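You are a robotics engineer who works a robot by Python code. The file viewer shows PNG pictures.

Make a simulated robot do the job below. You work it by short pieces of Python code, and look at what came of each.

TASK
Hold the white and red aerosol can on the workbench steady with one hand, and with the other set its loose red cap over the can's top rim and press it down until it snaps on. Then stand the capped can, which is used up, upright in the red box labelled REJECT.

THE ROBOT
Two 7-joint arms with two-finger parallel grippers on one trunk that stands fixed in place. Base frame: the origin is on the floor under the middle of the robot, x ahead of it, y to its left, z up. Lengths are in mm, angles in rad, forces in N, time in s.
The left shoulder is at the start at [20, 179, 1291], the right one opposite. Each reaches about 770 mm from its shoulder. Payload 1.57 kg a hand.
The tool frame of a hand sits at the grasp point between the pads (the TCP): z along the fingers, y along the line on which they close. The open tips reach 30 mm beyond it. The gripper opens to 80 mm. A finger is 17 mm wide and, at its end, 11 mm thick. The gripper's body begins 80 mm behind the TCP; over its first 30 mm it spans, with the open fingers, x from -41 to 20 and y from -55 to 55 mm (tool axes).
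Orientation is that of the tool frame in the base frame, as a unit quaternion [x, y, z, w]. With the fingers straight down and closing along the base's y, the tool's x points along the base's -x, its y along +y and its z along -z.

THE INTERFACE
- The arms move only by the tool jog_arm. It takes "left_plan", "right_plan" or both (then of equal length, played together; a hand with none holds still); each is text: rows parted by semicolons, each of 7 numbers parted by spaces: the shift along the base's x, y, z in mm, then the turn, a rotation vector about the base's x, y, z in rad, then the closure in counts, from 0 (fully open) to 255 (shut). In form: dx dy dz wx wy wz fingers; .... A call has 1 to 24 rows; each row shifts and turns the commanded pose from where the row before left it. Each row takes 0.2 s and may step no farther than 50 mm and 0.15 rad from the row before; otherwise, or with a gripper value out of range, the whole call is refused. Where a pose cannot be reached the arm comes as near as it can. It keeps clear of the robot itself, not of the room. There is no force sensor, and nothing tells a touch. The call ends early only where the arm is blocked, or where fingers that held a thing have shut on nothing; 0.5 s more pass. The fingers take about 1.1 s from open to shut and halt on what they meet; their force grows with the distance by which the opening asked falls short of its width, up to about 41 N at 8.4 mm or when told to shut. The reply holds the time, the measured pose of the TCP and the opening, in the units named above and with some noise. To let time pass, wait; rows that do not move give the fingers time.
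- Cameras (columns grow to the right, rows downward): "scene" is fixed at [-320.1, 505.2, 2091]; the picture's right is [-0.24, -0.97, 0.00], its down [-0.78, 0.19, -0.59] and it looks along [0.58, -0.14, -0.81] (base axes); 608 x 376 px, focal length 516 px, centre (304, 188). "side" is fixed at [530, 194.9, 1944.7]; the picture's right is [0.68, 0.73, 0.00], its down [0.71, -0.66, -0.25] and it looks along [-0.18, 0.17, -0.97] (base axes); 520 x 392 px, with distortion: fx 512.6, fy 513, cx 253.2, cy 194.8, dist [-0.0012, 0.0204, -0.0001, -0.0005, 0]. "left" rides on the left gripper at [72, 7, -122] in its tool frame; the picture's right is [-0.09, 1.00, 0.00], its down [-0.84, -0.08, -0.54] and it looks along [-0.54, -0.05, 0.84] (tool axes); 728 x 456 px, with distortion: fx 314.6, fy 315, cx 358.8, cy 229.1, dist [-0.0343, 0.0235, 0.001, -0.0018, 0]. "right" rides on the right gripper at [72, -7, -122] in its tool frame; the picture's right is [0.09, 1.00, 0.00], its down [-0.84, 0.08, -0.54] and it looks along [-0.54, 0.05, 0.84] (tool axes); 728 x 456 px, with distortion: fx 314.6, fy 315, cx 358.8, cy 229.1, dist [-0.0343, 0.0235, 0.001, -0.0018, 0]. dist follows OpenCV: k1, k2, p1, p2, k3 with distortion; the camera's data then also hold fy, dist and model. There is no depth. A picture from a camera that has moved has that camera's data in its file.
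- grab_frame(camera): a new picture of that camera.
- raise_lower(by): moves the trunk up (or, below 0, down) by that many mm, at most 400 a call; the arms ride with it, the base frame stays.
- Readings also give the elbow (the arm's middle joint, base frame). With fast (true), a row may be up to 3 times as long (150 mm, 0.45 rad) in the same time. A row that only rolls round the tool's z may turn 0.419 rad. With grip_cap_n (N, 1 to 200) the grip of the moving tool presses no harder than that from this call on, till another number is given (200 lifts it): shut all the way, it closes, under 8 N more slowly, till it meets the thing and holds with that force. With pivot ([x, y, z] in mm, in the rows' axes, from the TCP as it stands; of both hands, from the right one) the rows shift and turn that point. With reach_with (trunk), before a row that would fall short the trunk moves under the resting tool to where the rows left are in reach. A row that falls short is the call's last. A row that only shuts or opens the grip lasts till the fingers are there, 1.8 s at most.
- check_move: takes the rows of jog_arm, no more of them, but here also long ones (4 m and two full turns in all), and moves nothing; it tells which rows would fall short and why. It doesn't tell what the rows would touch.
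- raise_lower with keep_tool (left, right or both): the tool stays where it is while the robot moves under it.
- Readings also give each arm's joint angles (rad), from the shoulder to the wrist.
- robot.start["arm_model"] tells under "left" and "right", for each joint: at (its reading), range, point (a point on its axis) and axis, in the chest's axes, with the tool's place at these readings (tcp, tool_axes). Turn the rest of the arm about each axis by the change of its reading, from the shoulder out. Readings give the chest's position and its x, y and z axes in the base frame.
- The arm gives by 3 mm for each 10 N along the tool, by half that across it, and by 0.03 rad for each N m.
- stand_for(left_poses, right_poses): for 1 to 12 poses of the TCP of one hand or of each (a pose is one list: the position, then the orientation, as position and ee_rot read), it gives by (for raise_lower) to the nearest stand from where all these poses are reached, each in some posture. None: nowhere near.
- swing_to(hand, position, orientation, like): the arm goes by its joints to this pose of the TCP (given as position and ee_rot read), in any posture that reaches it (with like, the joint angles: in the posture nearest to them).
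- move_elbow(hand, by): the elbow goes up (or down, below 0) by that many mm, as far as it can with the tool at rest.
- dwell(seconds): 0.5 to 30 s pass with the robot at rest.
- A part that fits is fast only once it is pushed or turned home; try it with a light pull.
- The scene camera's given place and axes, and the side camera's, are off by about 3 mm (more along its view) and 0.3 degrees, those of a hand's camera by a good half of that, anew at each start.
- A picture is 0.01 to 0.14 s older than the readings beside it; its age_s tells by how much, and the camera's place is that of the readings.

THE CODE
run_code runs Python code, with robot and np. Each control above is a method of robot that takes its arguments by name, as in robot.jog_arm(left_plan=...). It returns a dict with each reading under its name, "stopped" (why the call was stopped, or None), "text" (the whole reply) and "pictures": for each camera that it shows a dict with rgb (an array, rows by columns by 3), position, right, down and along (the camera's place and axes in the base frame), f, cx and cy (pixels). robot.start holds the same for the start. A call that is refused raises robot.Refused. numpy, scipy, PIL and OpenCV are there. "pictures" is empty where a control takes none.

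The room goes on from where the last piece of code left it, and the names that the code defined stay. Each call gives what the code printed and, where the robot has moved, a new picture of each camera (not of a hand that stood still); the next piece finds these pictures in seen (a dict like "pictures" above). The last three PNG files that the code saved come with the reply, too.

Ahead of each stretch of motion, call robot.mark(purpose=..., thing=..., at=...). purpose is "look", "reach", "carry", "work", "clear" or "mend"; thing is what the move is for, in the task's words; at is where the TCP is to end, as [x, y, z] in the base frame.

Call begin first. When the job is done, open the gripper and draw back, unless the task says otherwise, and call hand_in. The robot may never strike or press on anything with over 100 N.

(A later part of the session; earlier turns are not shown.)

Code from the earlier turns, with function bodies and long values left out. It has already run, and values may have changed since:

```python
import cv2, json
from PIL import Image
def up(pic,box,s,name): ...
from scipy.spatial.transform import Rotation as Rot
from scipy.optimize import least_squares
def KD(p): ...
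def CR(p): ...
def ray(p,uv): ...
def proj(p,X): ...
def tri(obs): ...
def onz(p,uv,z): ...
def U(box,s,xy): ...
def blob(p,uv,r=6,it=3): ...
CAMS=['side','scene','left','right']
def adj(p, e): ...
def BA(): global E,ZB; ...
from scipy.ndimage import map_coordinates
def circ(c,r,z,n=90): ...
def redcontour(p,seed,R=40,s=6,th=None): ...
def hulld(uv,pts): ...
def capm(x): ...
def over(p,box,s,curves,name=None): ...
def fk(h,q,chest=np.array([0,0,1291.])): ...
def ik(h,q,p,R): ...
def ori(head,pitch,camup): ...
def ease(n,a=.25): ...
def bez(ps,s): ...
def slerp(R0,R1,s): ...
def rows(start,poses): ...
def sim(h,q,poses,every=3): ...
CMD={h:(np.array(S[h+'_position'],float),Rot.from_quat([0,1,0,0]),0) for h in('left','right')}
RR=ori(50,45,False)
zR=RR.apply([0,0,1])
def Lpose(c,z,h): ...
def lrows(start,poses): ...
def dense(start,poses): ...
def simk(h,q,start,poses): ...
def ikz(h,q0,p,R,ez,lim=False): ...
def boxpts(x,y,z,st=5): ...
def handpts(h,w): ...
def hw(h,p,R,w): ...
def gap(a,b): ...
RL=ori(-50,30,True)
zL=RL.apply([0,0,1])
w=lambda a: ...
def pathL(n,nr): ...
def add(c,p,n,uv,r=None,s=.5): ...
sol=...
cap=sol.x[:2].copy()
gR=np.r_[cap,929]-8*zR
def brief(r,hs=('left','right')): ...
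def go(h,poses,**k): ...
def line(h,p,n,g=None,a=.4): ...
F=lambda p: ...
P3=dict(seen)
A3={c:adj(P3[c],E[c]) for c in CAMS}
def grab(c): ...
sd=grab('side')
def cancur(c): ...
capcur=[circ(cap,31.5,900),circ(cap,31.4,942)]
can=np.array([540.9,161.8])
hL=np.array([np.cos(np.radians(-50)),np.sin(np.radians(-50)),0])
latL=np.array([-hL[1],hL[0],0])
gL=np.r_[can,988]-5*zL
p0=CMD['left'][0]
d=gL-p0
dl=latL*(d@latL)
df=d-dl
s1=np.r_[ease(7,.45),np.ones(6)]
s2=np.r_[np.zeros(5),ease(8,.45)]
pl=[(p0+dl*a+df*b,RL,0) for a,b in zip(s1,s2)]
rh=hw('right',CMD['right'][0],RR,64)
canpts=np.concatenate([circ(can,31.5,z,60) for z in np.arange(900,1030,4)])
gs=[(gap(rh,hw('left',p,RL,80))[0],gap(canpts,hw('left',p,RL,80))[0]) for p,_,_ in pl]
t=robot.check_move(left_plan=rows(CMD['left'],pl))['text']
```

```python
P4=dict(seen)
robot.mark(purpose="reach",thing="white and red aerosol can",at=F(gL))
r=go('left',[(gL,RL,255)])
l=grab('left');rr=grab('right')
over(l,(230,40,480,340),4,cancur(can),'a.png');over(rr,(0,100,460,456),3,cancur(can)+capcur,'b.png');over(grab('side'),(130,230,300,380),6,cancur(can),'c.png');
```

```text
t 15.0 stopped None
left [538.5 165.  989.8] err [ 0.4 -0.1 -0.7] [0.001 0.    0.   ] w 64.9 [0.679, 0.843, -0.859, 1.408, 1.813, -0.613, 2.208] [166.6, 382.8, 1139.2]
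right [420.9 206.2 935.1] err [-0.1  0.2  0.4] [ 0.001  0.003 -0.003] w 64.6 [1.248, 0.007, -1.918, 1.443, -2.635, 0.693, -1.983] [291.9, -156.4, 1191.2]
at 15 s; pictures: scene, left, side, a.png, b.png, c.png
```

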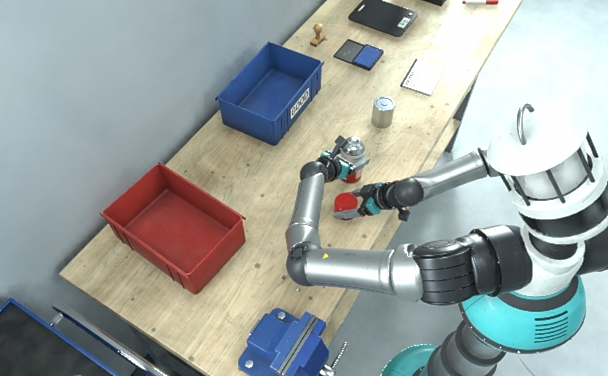

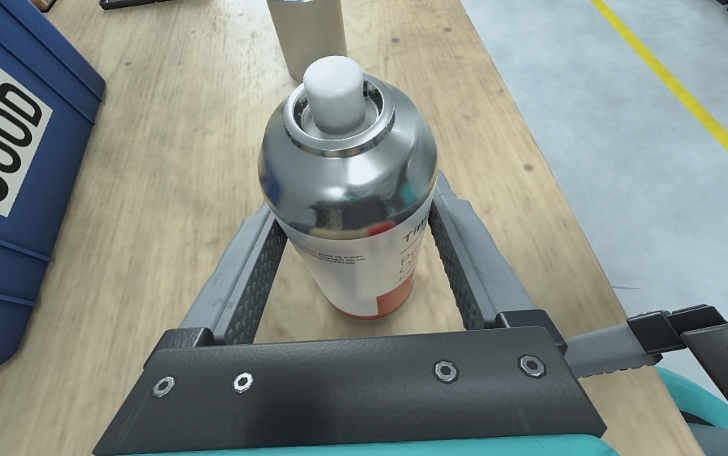

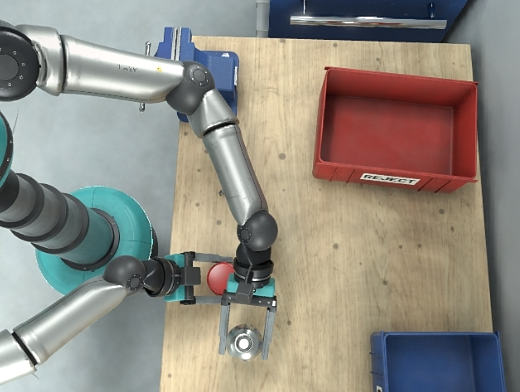

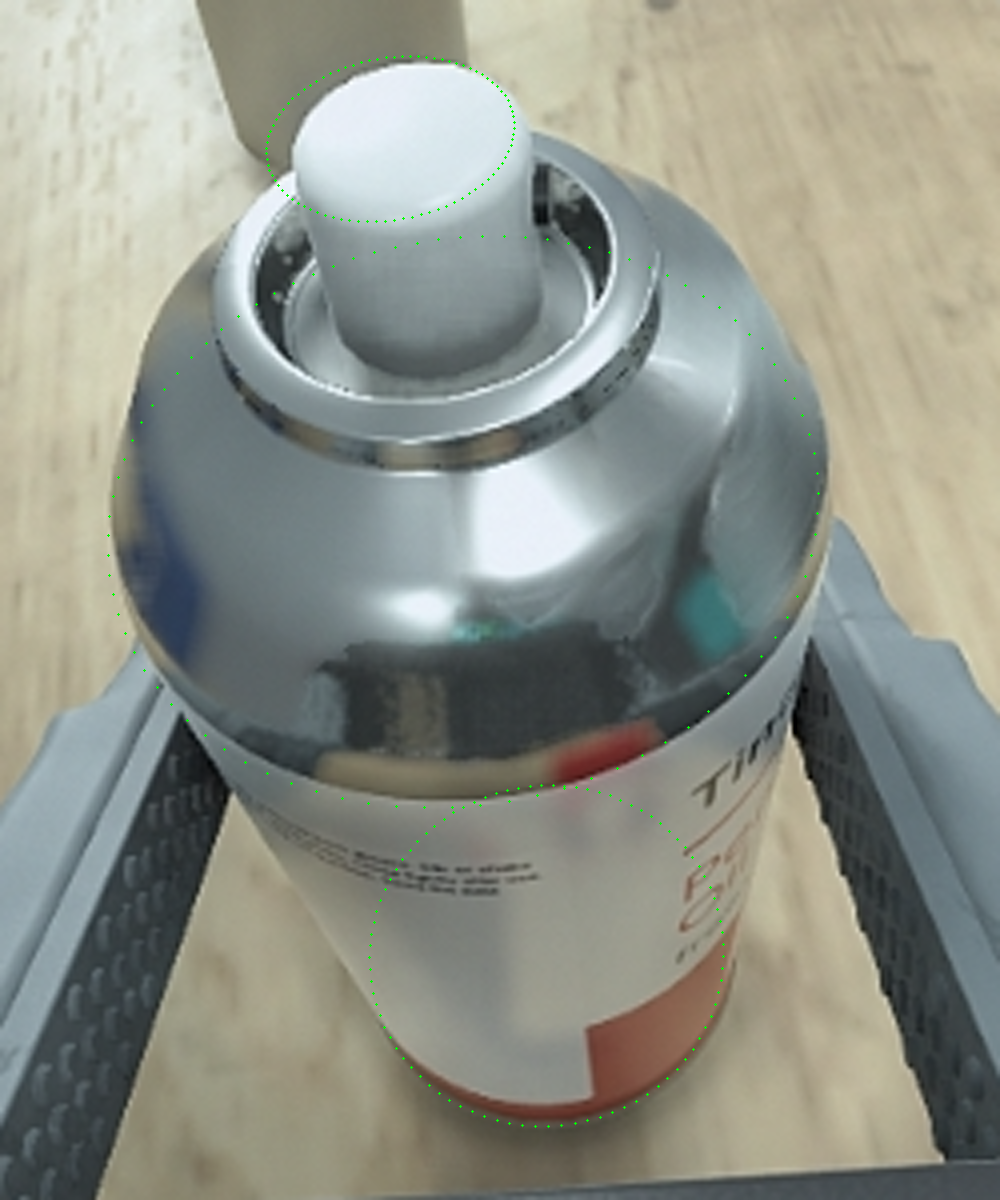

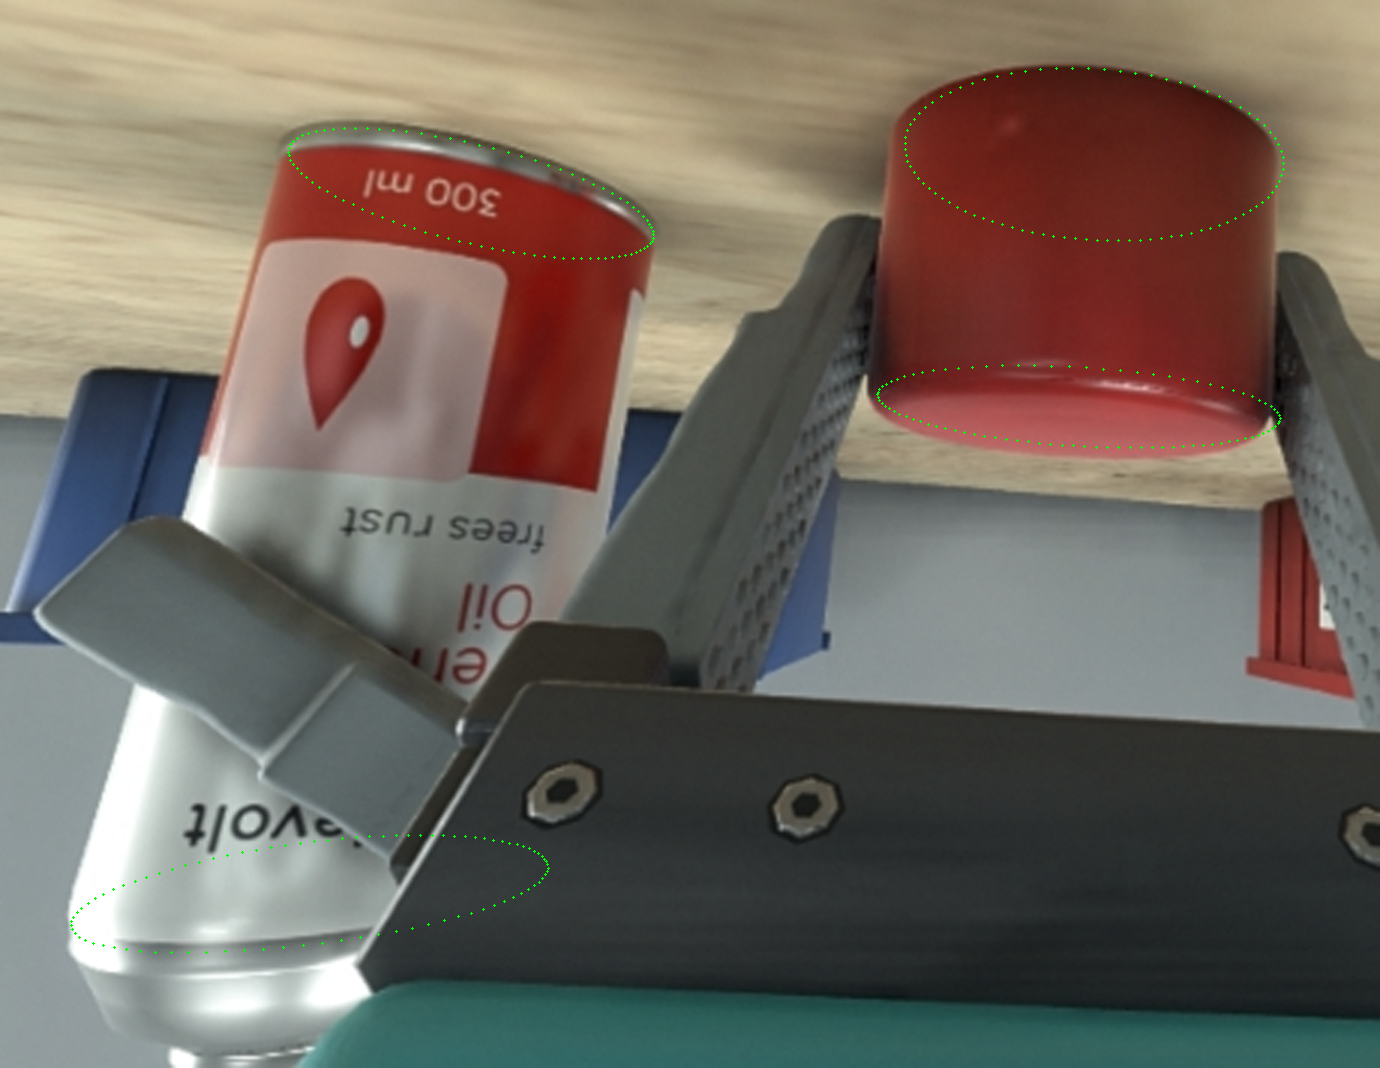

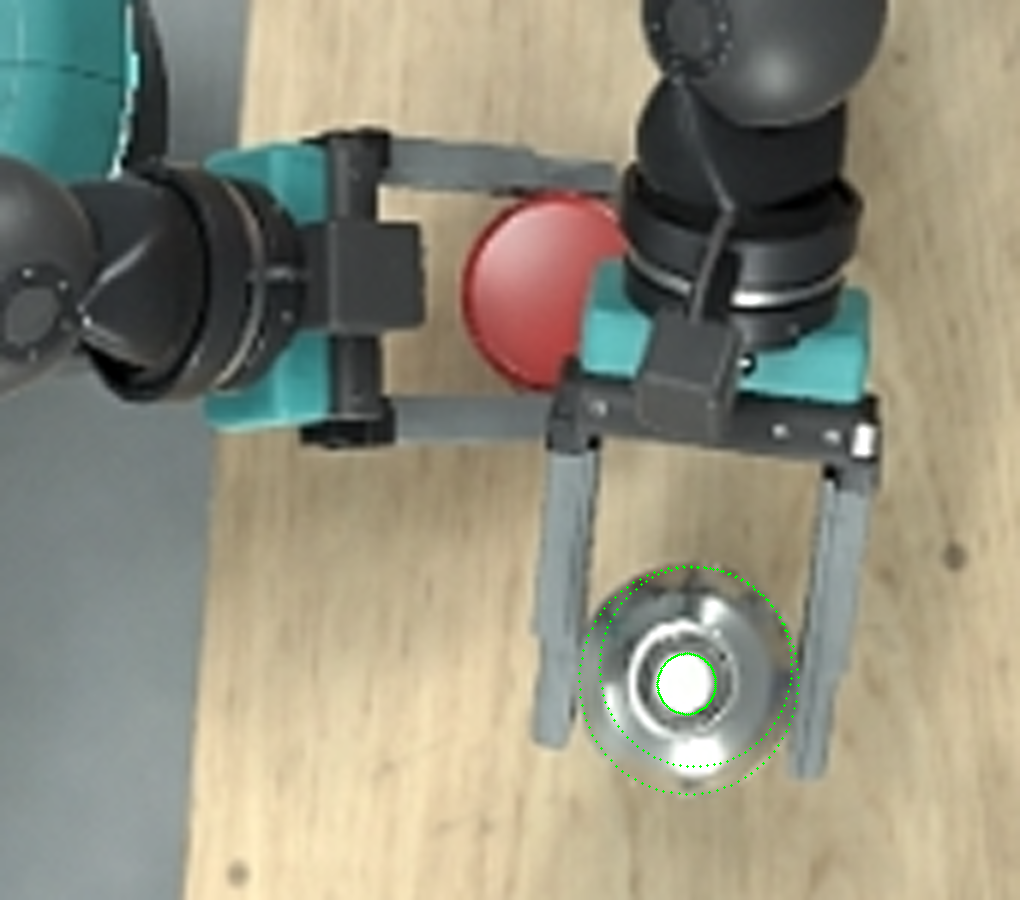

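```python
C0=np.r_[can,0]
def LP(a,l,z): return C0+a*hL+l*latL+[0,0,z]
RR2=ori(55,45,False)
x0=np.r_[cap,929]
from scipy.interpolate import PchipInterpolator
def spline(ps,n,a=.3):
    ps=np.array(ps,float);u=np.r_[0,np.cumsum(np.linalg.norm(np.diff(ps,axis=0),axis=1))];u/=u[-1]
    f=PchipInterpolator(u,ps);s=ease(n,a);return f(s),s
xs,ss=spline([x0,LP(-108,-64,945),LP(-70,-98,995),LP(-15,-100,1070),LP(3,-62,1110),LP(1,-10,1110),LP(0,0,1096),LP(0,0,1081)],20)
lh=hw('left',gL,RL,65);canall=np.r_[canpts,circ(can,26,1040),circ(can,17,1049),circ(can,8,1055),circ(can,8,1061)]
pr=[]
for x,s in zip(xs,ss):
    R_=slerp(RR,RR2,min(1,s/.8));p=x-8*R_.apply([0,0,1]);pr.append((p,R_,255))
    cp=np.concatenate([circ(x,32.5,x[2]+dz,60) for dz in np.arange(-29,17,5)]);rh=hw('right',p,R_,65)
    print(x.round(0),gap(lh,cp)[0],gap(lh,rh)[0],gap(canall,cp)[0],gap(canall,rh)[0])
sim('right',r['right_joint angles'],pr,4)
zR2=RR2.apply([0,0,1])
print([gap(lh,hw('right',np.r_[can,z]-8*zR2,RR2,w_)) for z,w_ in((1052,65),(1045,65),(1052,80))])
print(robot.check_move(right_plan=rows(CMD['right'],pr+[(pr[-1][0]-[0,0,45],RR2,255)]))['text'])
```

```text
[424. 209. 932.] 48.5 39.6 62.1 46.9
[423. 206. 939.] 41.8 39.9 62.1 46.6
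[422. 200. 949.] 33.2 35.0 60.8 45.1
[422. 189. 961.] 27.6 30.3 58.5 42.4
[421. 174. 974.] 22.5 28.4 56.4 40.9
[421. 159. 988.] 16.9 22.8 56.1 42.3
[ 422.  146. 1003.] 20.7 23.2 56.4 44.8
[ 426.  133. 1020.] 25.3 27.6 54.1 45.6
[ 435.  121. 1038.] 26.8 36.7 50.0 45.6
[ 445.  112. 1055.] 26.3 44.5 44.4 47.7
[ 455.  109. 1071.] 31.1 45.3 39.3 50.5
[ 468.  111. 1089.] 39.5 45.1 36.4 53.7
[ 483.  115. 1105.] 41.7 46.6 36.5 55.4
[ 499.  122. 1110.] 36.9 33.4 26.7 51.3
[ 516.  135. 1110.] 29.6 21.7 20.0 40.6
[ 530.  150. 1110.] 26.3 15.9 21.7 35.5
[ 539.  159. 1105.] 25.0 14.8 25.8 33.0
[ 541.  162. 1092.] 27.6 13.6 20.8 27.2
[ 541.  162. 1084.] 30.6 16.0 16.3 21.5
[ 541.  162. 1081.] 30.3 17.3 13.6 19.8
0 [421. 205. 937.] [ 1.25  0.01 -1.92  1.45 -2.63  0.69 -1.98] e0.000 elb [ 294. -156. 1191.] wr [ 325.   91. 1086.]
4 [418. 170. 980.] [ 1.37  0.16 -1.9   1.68 -2.57  0.74 -2.  ] e0.000 elb [ 304. -198. 1223.] wr [ 324.   54. 1128.]
8 [ 431.  116. 1043.] [ 1.57  0.35 -1.91  1.86 -2.37  0.68 -2.11] e0.000 elb [ 303. -254. 1281.] wr [ 341.   -2. 1192.]
12 [ 480.  111. 1111.] [ 1.79  0.33 -1.95  1.71 -1.9   0.54 -2.45] e0.000 elb [ 299. -250. 1341.] wr [ 394.  -10. 1259.]
16 [ 535.  155. 1110.] [ 1.71  0.13 -1.9   1.3  -1.56  0.54 -2.84] e0.000 elb [ 311. -190. 1322.] wr [ 450.   33. 1259.]
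19 [ 538.  157. 1087.] [ 1.66  0.11 -1.92  1.26 -1.59  0.51 -2.85] e0.000 elb [ 312. -184. 1308.] wr [ 452.   36. 1235.]
[(np.float64(16.4), array([ 516.,  202., 1046.])), (np.float64(18.2), array([ 512.,  196., 1046.])), (np.float64(9.5), array([ 509.,  206., 1046.]))]
every row is in reach
at 15 s; pictures: scene, side
```

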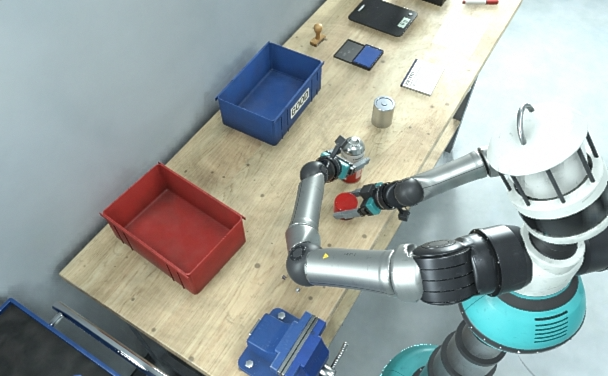

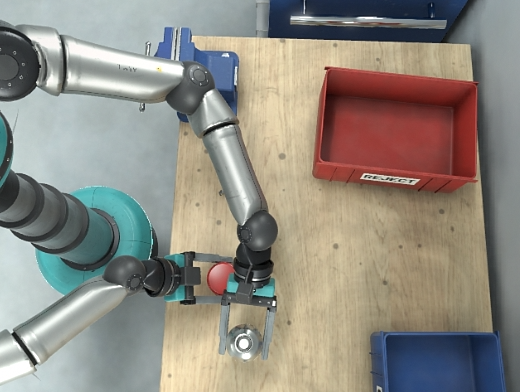

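```python
xs,ss=spline([x0,LP(-108,-65,945),LP(-68,-102,993),LP(-12,-102,1070),LP(6,-62,1107),LP(3,-10,1108),LP(0,0,1096),LP(0,0,1081)],19)
pr=[(x-8*zR,RR,255) for x in xs]
G=[]
for x,(p,R_,_) in zip(xs,pr):
    cp=np.concatenate([circ(x,32.5,x[2]+dz,60) for dz in np.arange(-29,17,5)]);rh=hw('right',p,R_,65)
    G.append((gap(lh,cp)[0],gap(lh,rh)[0],gap(canall,cp)[0]))
print(np.array(G).T)
t=robot.check_move(right_plan=rows(CMD['right'],pr))['text'];print(t)
if np.min(G)>9 and t.startswith('every'):
    robot.mark(purpose="carry",thing="loose red cap",at=F(pr[-1][0]))
    r=go('right',pr)
    l=grab('left');rr=grab('right')
    capcur=[circ(can,32,1052),circ(can,32,1094)]
    over(l,(130,0,560,340),3,cancur(can)+capcur,'a.png');over(rr,(260,0,470,280),4,cancur(can)+capcur,'b.png');over(grab('side'),(200,300,290,380),9,cancur(can)+capcur,'c.png');
```

```text
[[48.3 41.2 32.9 29.9 23.6 20.9 26.4 29.8 29.5 30.6 36.6 43.5 41.4 35.  29.9 26.6 27.1 30.7 30.3]
 [39.9 40.2 35.7 33.1 30.4 26.1 30.2 35.3 45.6 45.9 44.3 46.  38.2 27.5 19.3 14.6 11.6 13.3 14.2]
 [62.2 62.5 61.2 58.9 57.7 58.3 58.3 55.2 50.2 43.6 39.5 35.8 29.5 18.1 18.1 24.4 21.7 16.6 13.6]]
every row is in reach
t 19.2 stopped None
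left [538.5 165.1 989.8] err [ 0.4 -0.  -0.7] [0.001 0.    0.   ] w 64.9 [0.679, 0.843, -0.859, 1.408, 1.812, -0.613, 2.21] [166.6, 382.8, 1139.2]
right [ 537.2  159.3 1087.2] err [-0.1  1.8  0.5] [ 0.001  0.003 -0.003] w 64.6 [1.637, 0.108, -1.871, 1.297, -1.799, 0.576, -2.613] [312.7, -183.1, 1299.1]
at 19 s; pictures: scene, right, side, a.png, b.png, c.png
```

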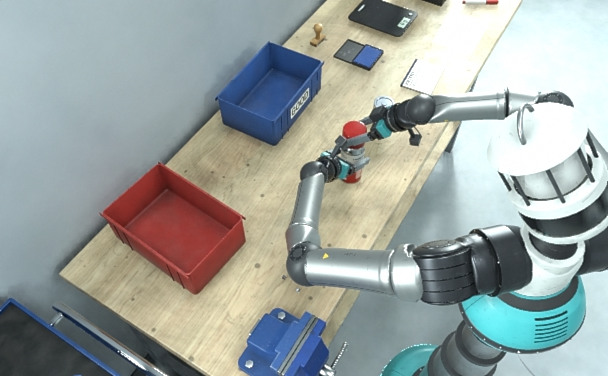

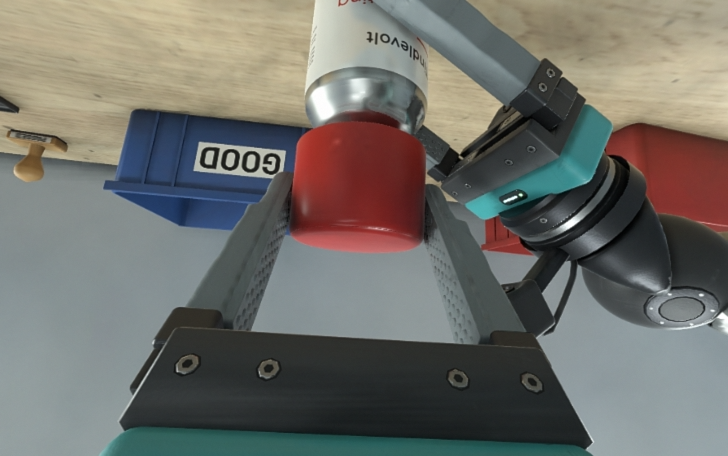

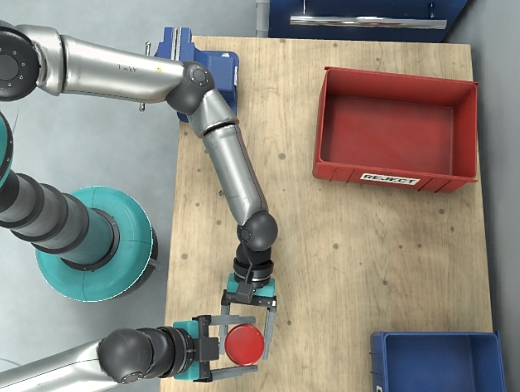

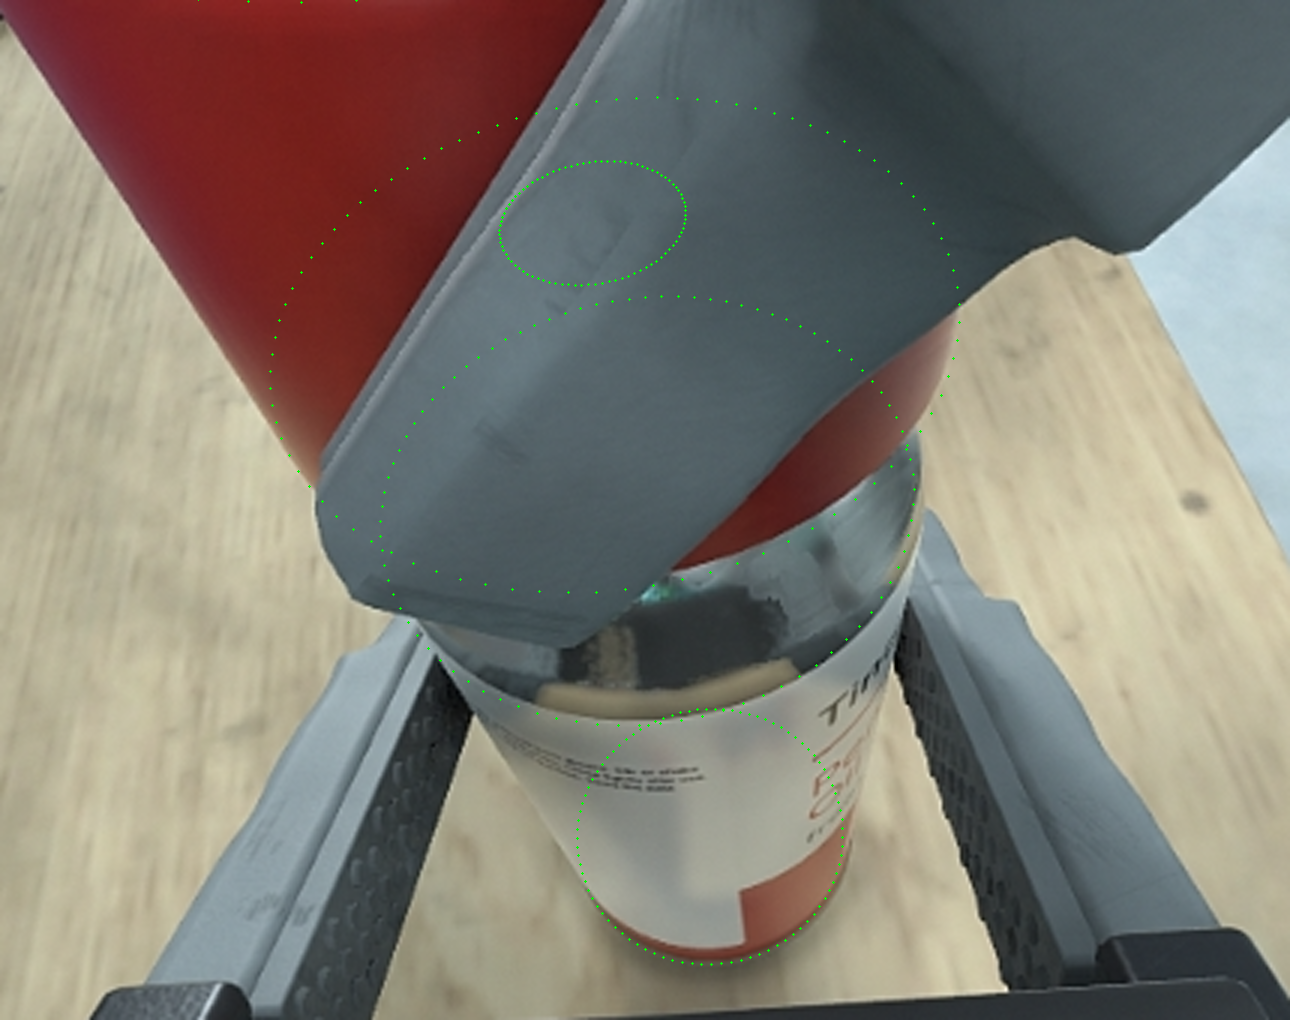

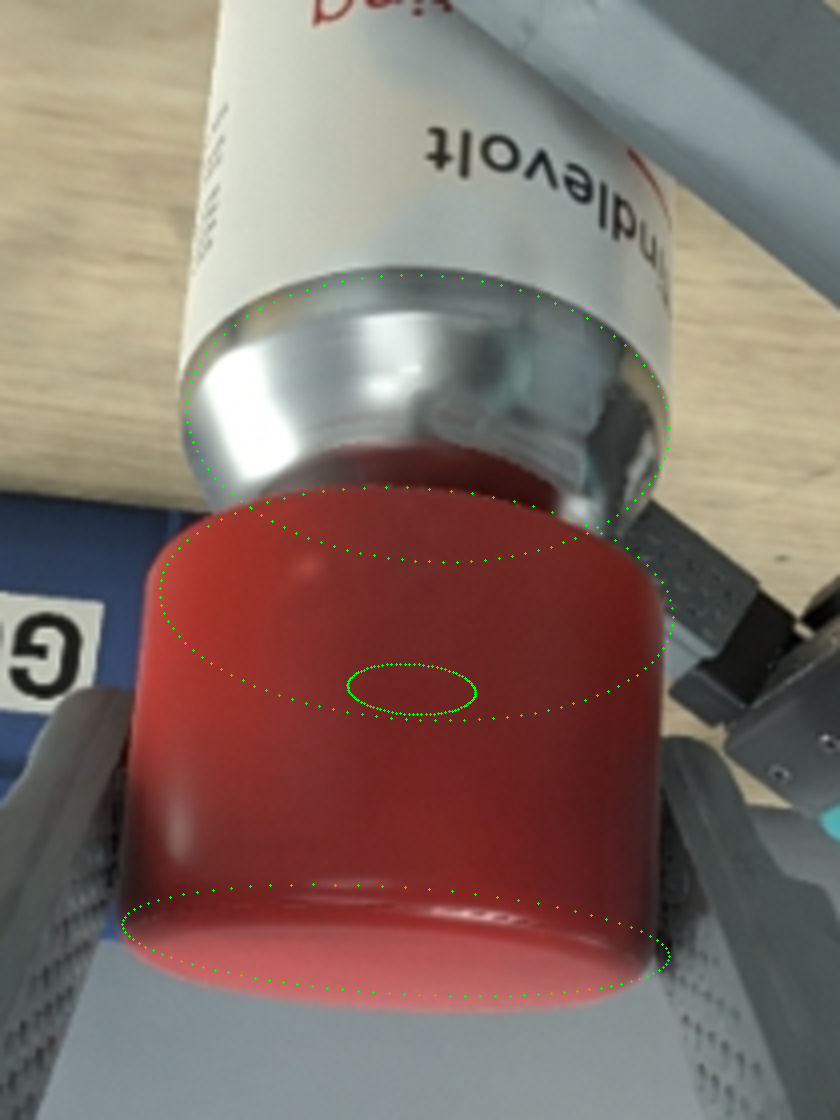

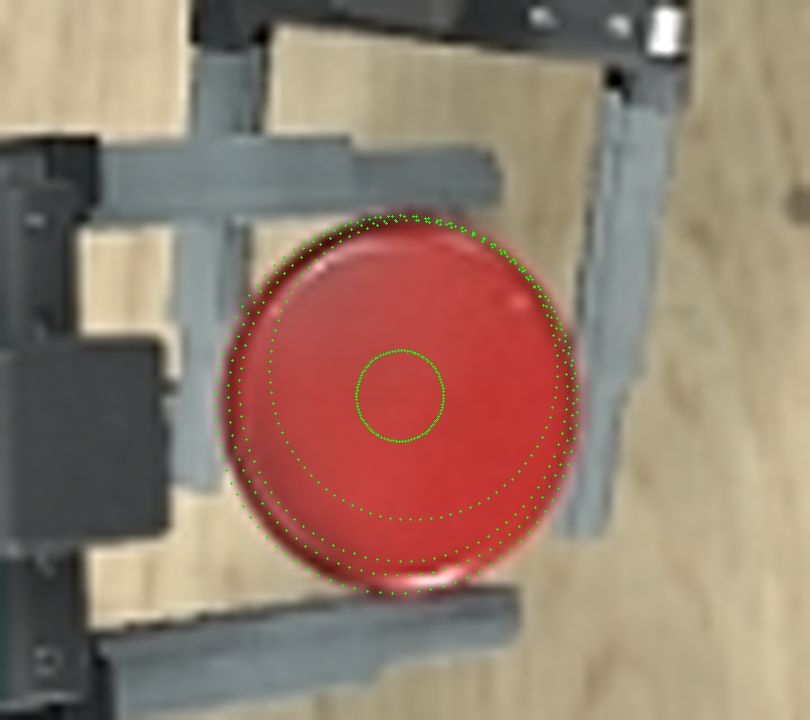

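```python
def edge(p,uv,n,R=5):
    im=p['rgb'].astype(np.float32);t=np.array([-n[1],n[0]]);s=np.arange(-R,R+.01,.2)
    prof=0
    for k in(-1,0,1):
        q=uv+k*t+s[:,None]*n
        prof=prof+np.stack([map_coordinates(im[...,c],[q[:,1],q[:,0]],order=1,mode='nearest') for c in range(3)],1)/3
    from scipy.ndimage import gaussian_filter1d
    g=np.linalg.norm(gaussian_filter1d(prof,3,axis=0,order=1),axis=1)*5
    i=g.argmax();return uv+s[i]*n,g[i]
def sideline(p,c,r,zs,sg,tilt=(0,0),z0=0):
    out=[]
    for z in zs:
        cc=np.array(c[:2])+np.array(tilt)*(z-z0)
        v=p['position'][:2]-cc;D=np.linalg.norm(v);a=np.arctan2(v[1],v[0])+sg*np.arccos(r/D)
        out.append([cc[0]+r*np.cos(a),cc[1]+r*np.sin(a),z])
    return np.array(out)
def arc(p,c,r,z,a0,a1,n=25,tilt=(0,0)):
    v=p['position'][:2]-np.array(c[:2]);a=np.arctan2(v[1],v[0])+np.radians(np.linspace(a0,a1,n))
    return np.c_[c[0]+r*np.cos(a),c[1]+r*np.sin(a),z-r*np.cos(a)*tilt[0]-r*np.sin(a)*tilt[1]]
def trace(p,X,R=5):
    uv=proj(p,X);t=np.gradient(uv,axis=0);t/=np.linalg.norm(t,axis=1)[:,None];n=np.c_[-t[:,1],t[:,0]]
    return np.array([edge(p,a,b,R)[0] for a,b in zip(uv,n)]),n
# x: can xy, r, tilt(2); cap xy, z, r, tilt(2); shift of the right camera (3)
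def curves(x):
    r2=dict(rr);r2['position']=rr['position']+x[11:14]
    cn=lambda p,z0,z1,sg:(p,sideline(p,x[:2],x[2],np.linspace(z0,z1,14),sg,x[3:5],1026))
    cp=lambda p,z0,z1,sg:(p,sideline(p,x[5:7],x[8],x[7]+np.linspace(z0,z1,14),sg,x[9:11],x[7]))
    return [cn(l,910,965,1),cn(l,910,965,-1),cn(l,1005,1024,1),(l,arc(l,x[:2],x[2],1026,-40,50,tilt=x[3:5])),
            cp(l,3,28,-1),(l,arc(l,x[5:7],x[8],x[7],17,64,tilt=x[9:11])),
            cn(r2,965,1022,1),cn(r2,995,1022,-1),(r2,arc(r2,x[:2],x[2],1026,-50,50,tilt=x[3:5])),
            cp(r2,2,12,1),cp(r2,2,14,-1),(r2,arc(r2,x[5:7],x[8],x[7],-70,70,tilt=x[9:11]))]
x=np.r_[can,31.6,0,0,can+[.8,-.5],1052,32,0,0,0,0,0]
for it,R_ in enumerate((4,2.5)):
    T=[trace(p,X,R_) for p,X in curves(x)]
    def res(x):
        return np.r_[np.concatenate([((proj(p,X)-u)*n).sum(1) for (p,X),(u,n) in zip(curves(x),T)])/.4,x[3:5]/.004,x[9:11]/.008,x[11:14]/2]
    s_=least_squares(res,x,loss='soft_l1',x_scale=np.r_[1,1,1,.01,.01,1,1,1,1,.01,.01,1,1,1]);x=s_.x
    print(x,np.median(np.abs(s_.fun)),'cap-can',x[5:7]-x[:2])
for p,box,s,nm,idx in((l,(130,0,560,340),3,'a.png',range(6)),(rr,(260,0,470,280),4,'b.png',range(6,12))):
    im=over(curves(x)[idx[0]][0],box,s,[curves(x)[i][1] for i in idx])
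    for i in idx:
        for q in T[i][0]: cv2.circle(im,(int((q[0]-box[0]+.5)*s),int((q[1]-box[1]+.5)*s)),3,(0,0,255),1)
    Image.fromarray(im).save(nm)
xfit=x.copy()
```

```text
[ 540.717  160.622   31.679   -0.003   -0.004  541.926  161.181 1051.84    32.133   -0.007   -0.011    0.062    0.426   -0.616] 0.4145764358144342 cap-can [1.209 0.559]
[ 540.709  160.508   31.749   -0.004   -0.004  541.988  161.111 1051.775   32.179   -0.007   -0.01     0.035    0.254   -0.651] 0.3704464363491964 cap-can [1.279 0.603]
at 19 s; pictures: a.png, b.png
```

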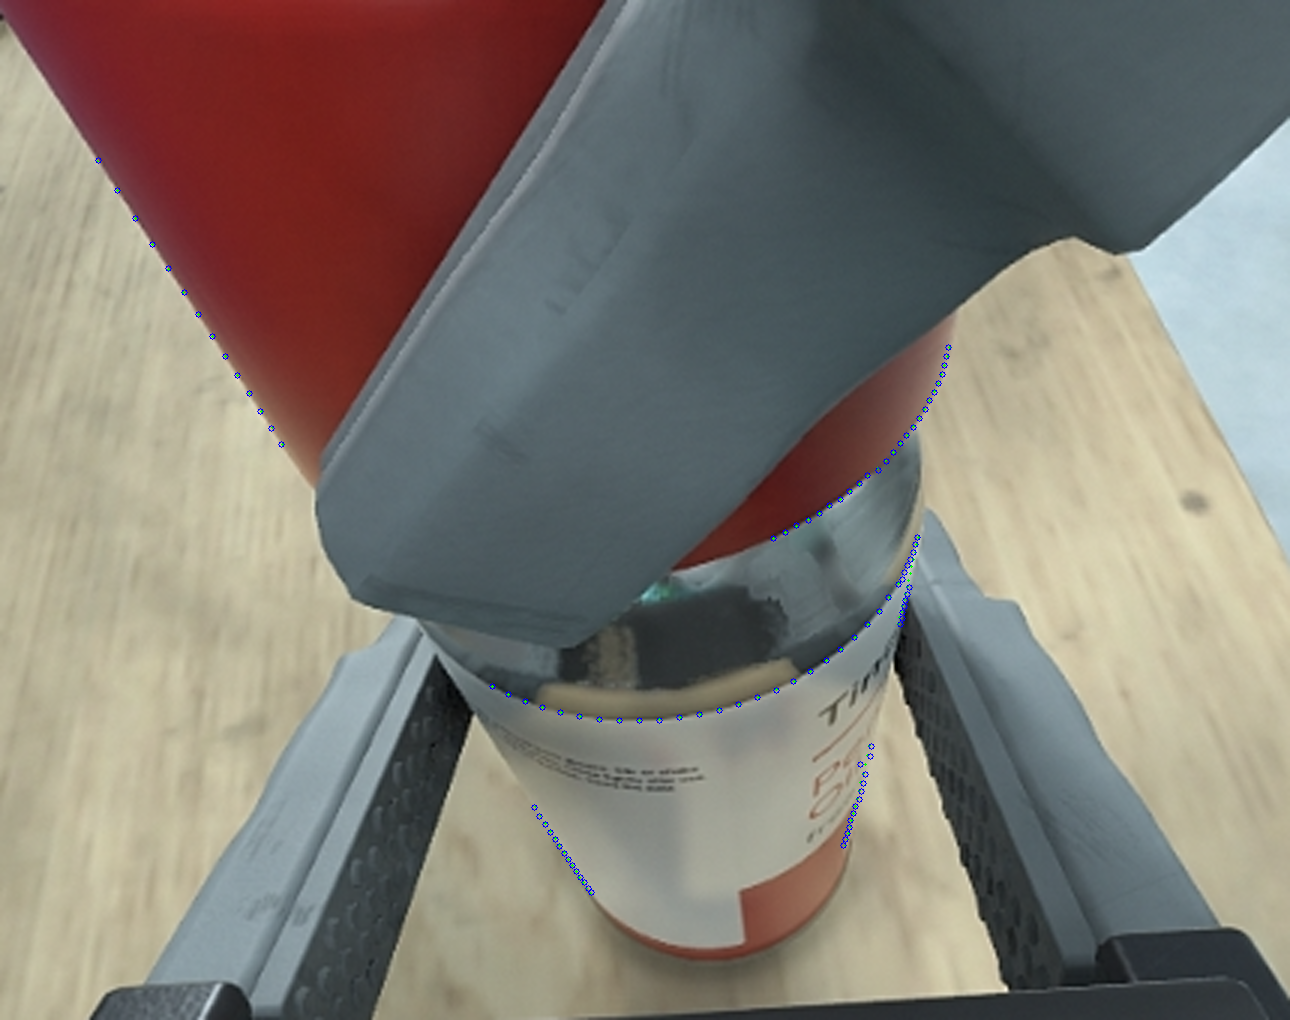

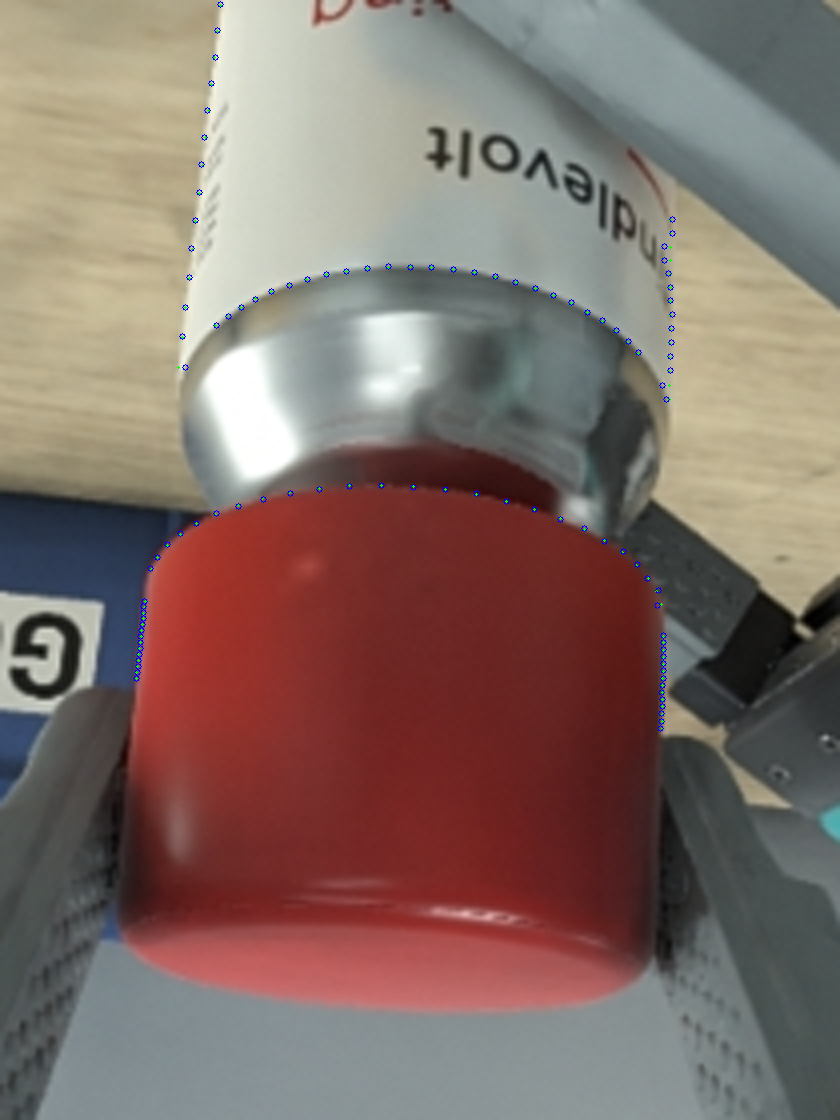

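```python
tgt=CMD['right'][0]+[-1.2,-.4,-21]
robot.mark(purpose="carry",thing="loose red cap",at=F(tgt))
r=go('right',line('right',tgt,5))
def fitcap(zc,x0=None):
    global l,rr,x,T
    l=grab('left');rr=grab('right')
    x=xfit.copy();x[5:7]=x[:2];x[7]=zc
    for it,R_ in enumerate((4,2.5)):
        T=[trace(p,X,R_) for p,X in curves(x)]
        s_=least_squares(res,x,loss='soft_l1',x_scale=np.r_[1,1,1,.01,.01,1,1,1,1,.01,.01,1,1,1]);x=s_.x
    print(x,np.median(np.abs(s_.fun)),'cap-can',x[5:7]-x[:2])
    up(l,(200,40,520,340),3,'a.png');up(rr,(260,30,470,270),4,'b.png')
fitcap(1031)
```

```text
t 20.6 stopped None
left [538.5 165.1 989.8] err [ 0.4 -0.  -0.7] [0.001 0.    0.   ] w 64.9 [0.686, 0.846, -0.869, 1.41, 1.82, -0.607, 2.208] [169.4, 382.4, 1141.1]
right [ 536.7  157.7 1066.3] err [0.6 0.6 0.6] [ 0.003  0.002 -0.002] w 64.6 [1.616, 0.098, -1.916, 1.29, -1.836, 0.529, -2.573] [316.0, -182.4, 1294.8]
[ 540.989  160.993   32.1      0.       0.004  540.231  160.448 1032.321   32.453   -0.008   -0.012   -0.425   -0.869    0.387] 0.3611373010824136 cap-can [-0.757 -0.545]
at 21 s; pictures: scene, right, side, a.png, b.png
```

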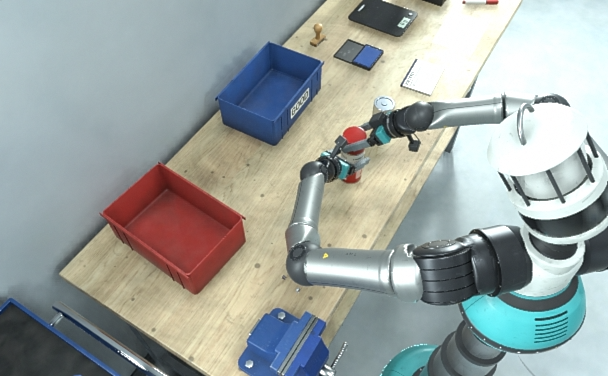

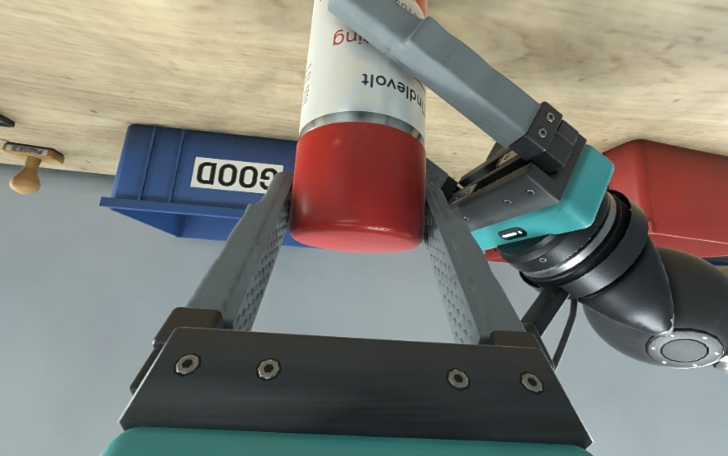

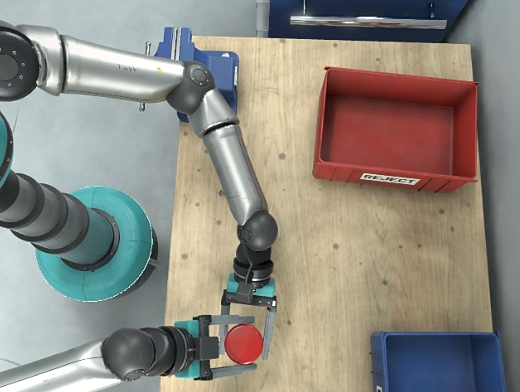

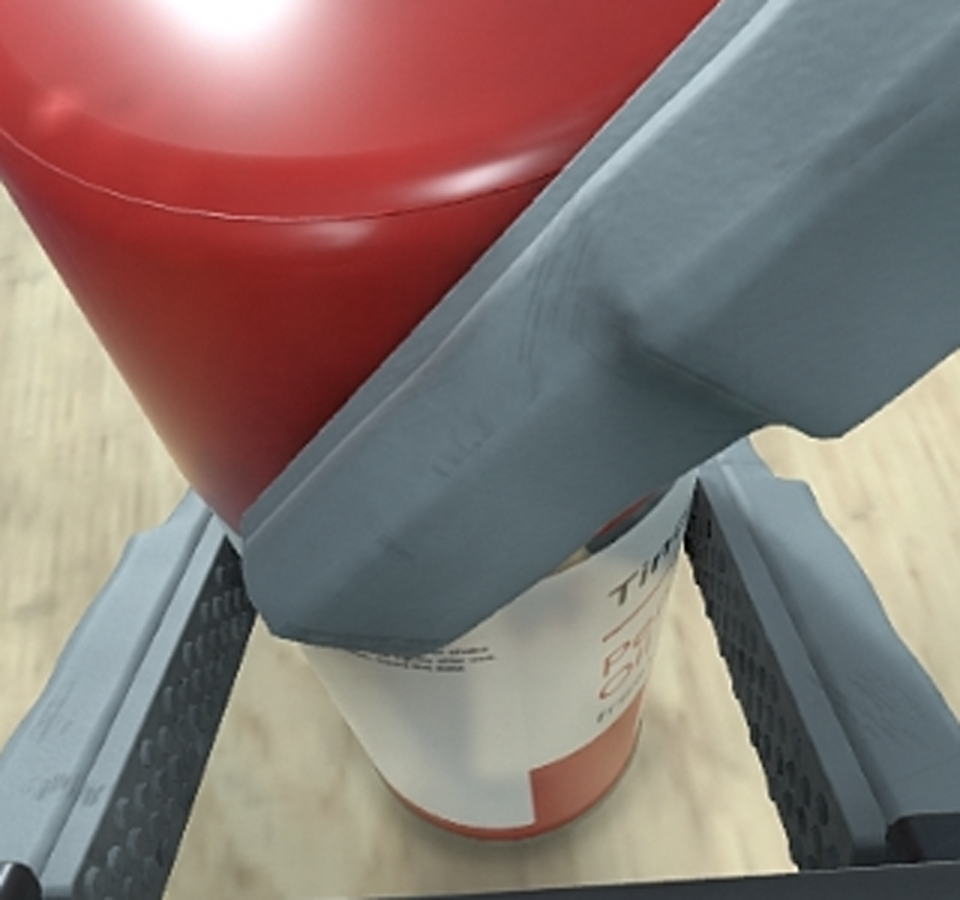

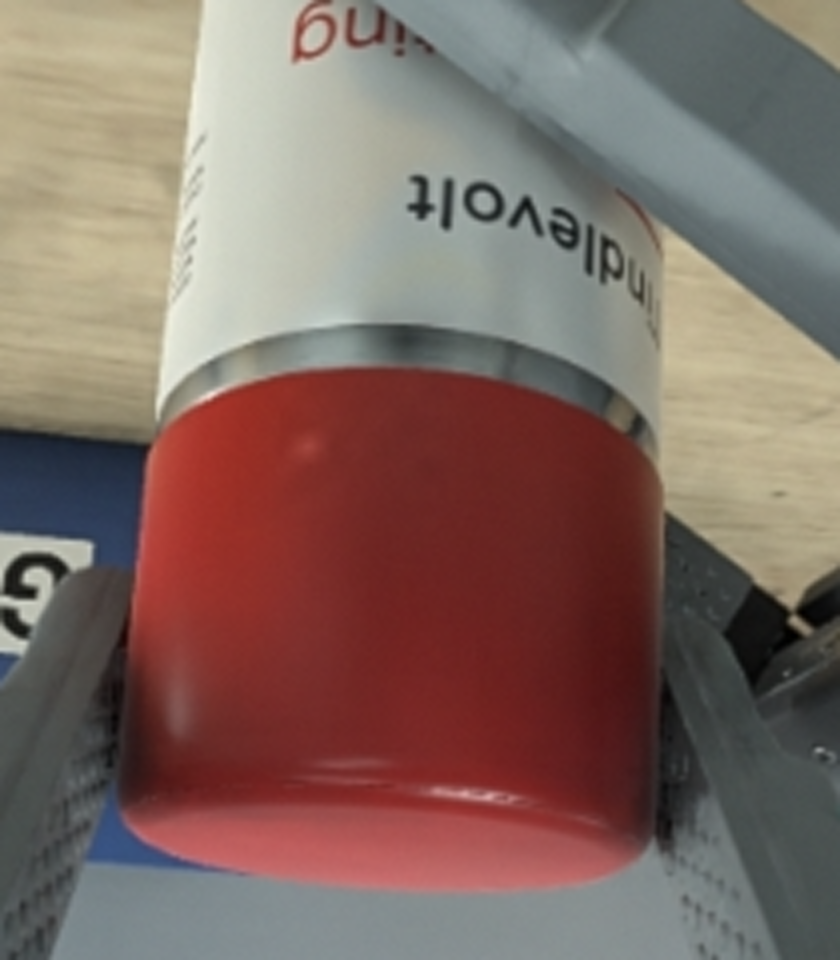

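```python
hR=np.array([np.cos(np.radians(50)),np.sin(np.radians(50)),0])
pH=CMD['right'][0].copy()
ps=[(pH+[0,0,-d]+hR*.25*max(0,d-4),RR,255) for d in(1.5,3.5,5.5,7.5,9,10,10)]
robot.mark(purpose="work",thing="red cap, pressed on the can",at=F(pH-[0,0,5]))
r=go('right',ps)
l=grab('left');rr=grab('right');up(l,(200,40,520,340),3,'a.png');up(rr,(260,30,470,270),4,'b.png')
```

```text
t 22.3 stopped None
left [538.5 165.1 989.8] err [ 0.4 -0.  -0.7] [-0.     0.001  0.002] w 64.9 [0.686, 0.843, -0.867, 1.401, 1.824, -0.611, 2.203] [167.4, 383.9, 1143.5]
right [ 535.4  157.2 1065. ] err [-1.6 -1.   9.3] [ 0.004 -0.    -0.002] w 64.6 [1.611, 0.094, -1.916, 1.281, -1.838, 0.525, -2.578] [312.4, -180.7, 1291.6]
at 22 s; pictures: scene, side, a.png, b.png
```

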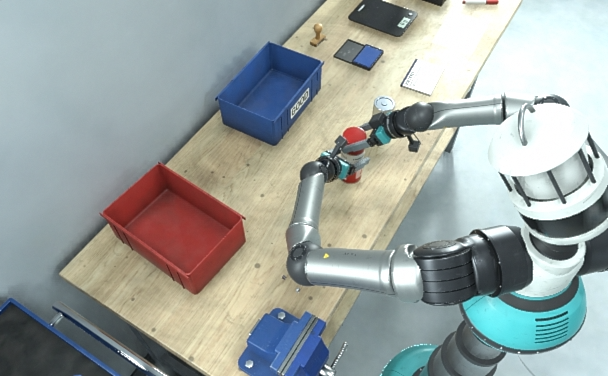

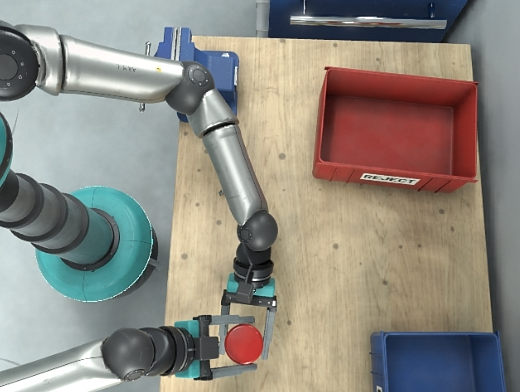

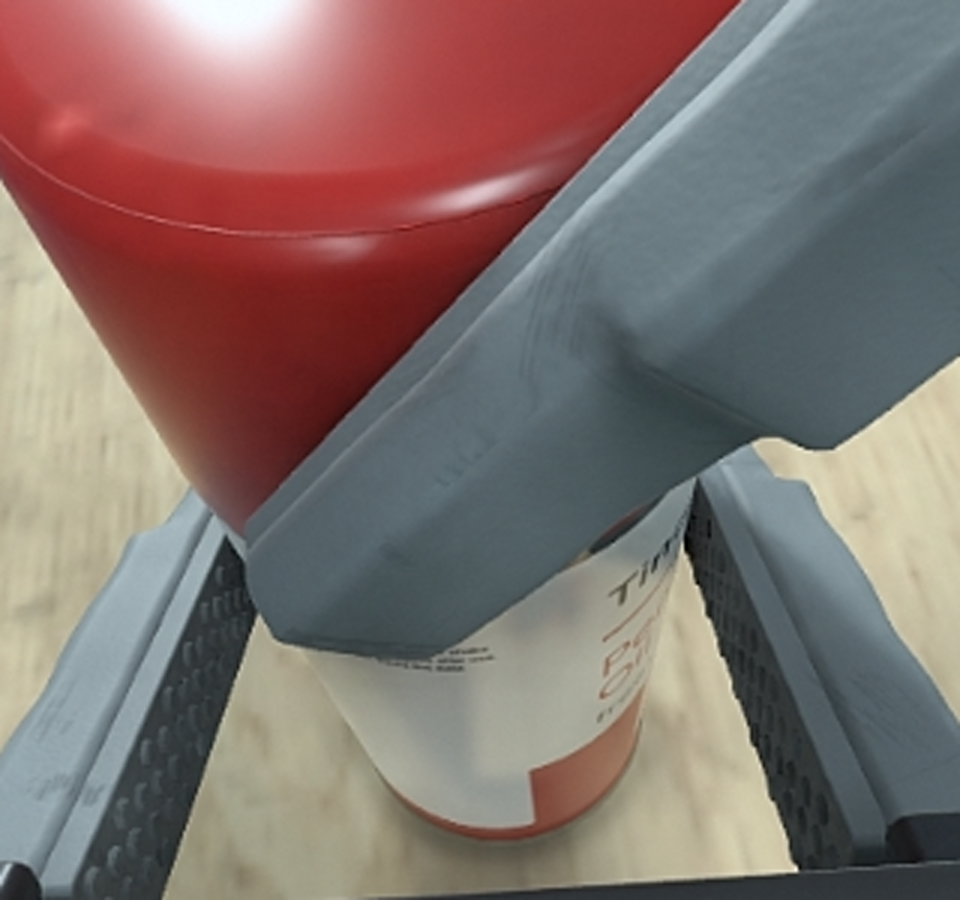

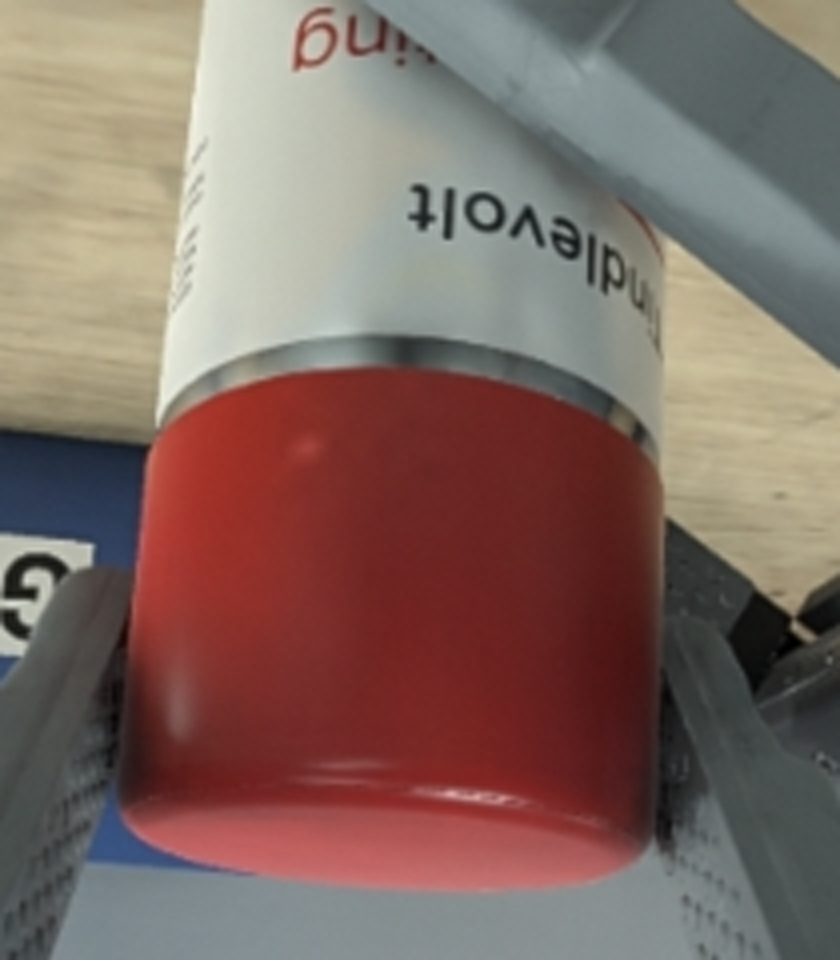

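```python
def force(r,h='right'):
    R=Rot.from_quat(r[h+'_ee_rot']);e=R.inv().apply(np.array(r[h+'_position'])-CMD[h][0])
    return R.apply(e/np.array([.15,.15,.3]))
print(force(r))
def band(p):
    out=[]
    for u in(320,340,360,380,400):
        col=p['rgb'][95:145,u-1:u+2].astype(float).mean(1)
        red=col[:,0]-col[:,1];i=np.argmax(red>red[-3:].mean()/2);yr=i-1+(red[-3:].mean()/2-red[i-1])/(red[i]-red[i-1])
        g=-np.diff(col[:,1]);j=np.argmax(g[:i-2]);yl=j+.5+(g[j-1]-g[j+1])/(2*(g[j-1]-2*g[j]+g[j+1]))
        out.append((round(yl+95,1),round(yr+95,1)))
    return np.array(out).T
print(band(rr))
ps=[(pH+[0,0,-d]+hR*f,RR,255) for d,f in((11,2.2),(12,2.9),(13,3.5),(13.5,3.8),(13.5,3.8))]
r=go('right',ps);print(force(r))
l=grab('left');rr=grab('right');up(l,(200,40,520,340),3,'a.png');up(rr,(260,30,470,270),4,'b.png');print(band(rr))
```

```text
[ 1.122  7.5   43.767]
[[118.5 113.7 113.4 115.6 121.6]
 [126.1 122.2 121.5 124.  129.9]]
t 23.3 stopped None
left [538.8 165.3 989.9] err [ 0.7  0.2 -0.6] [-0.002  0.003  0.003] w 64.9 [0.688, 0.841, -0.866, 1.395, 1.827, -0.614, 2.201] [167.3, 382.8, 1142.3]
right [ 535.8  157.6 1065.1] err [-2.7 -2.4 12.9] [ 0.006  0.    -0.001] w 64.6 [1.607, 0.089, -1.915, 1.271, -1.827, 0.525, -2.59] [314.8, -179.6, 1292.7]
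[-0.389  5.308 58.975]
[[118.5 113.9 113.5 115.7 121.6]
 [126.1 122.3 121.6 124.1 129.9]]
at 23 s; pictures: scene, side, a.png, b.png
```

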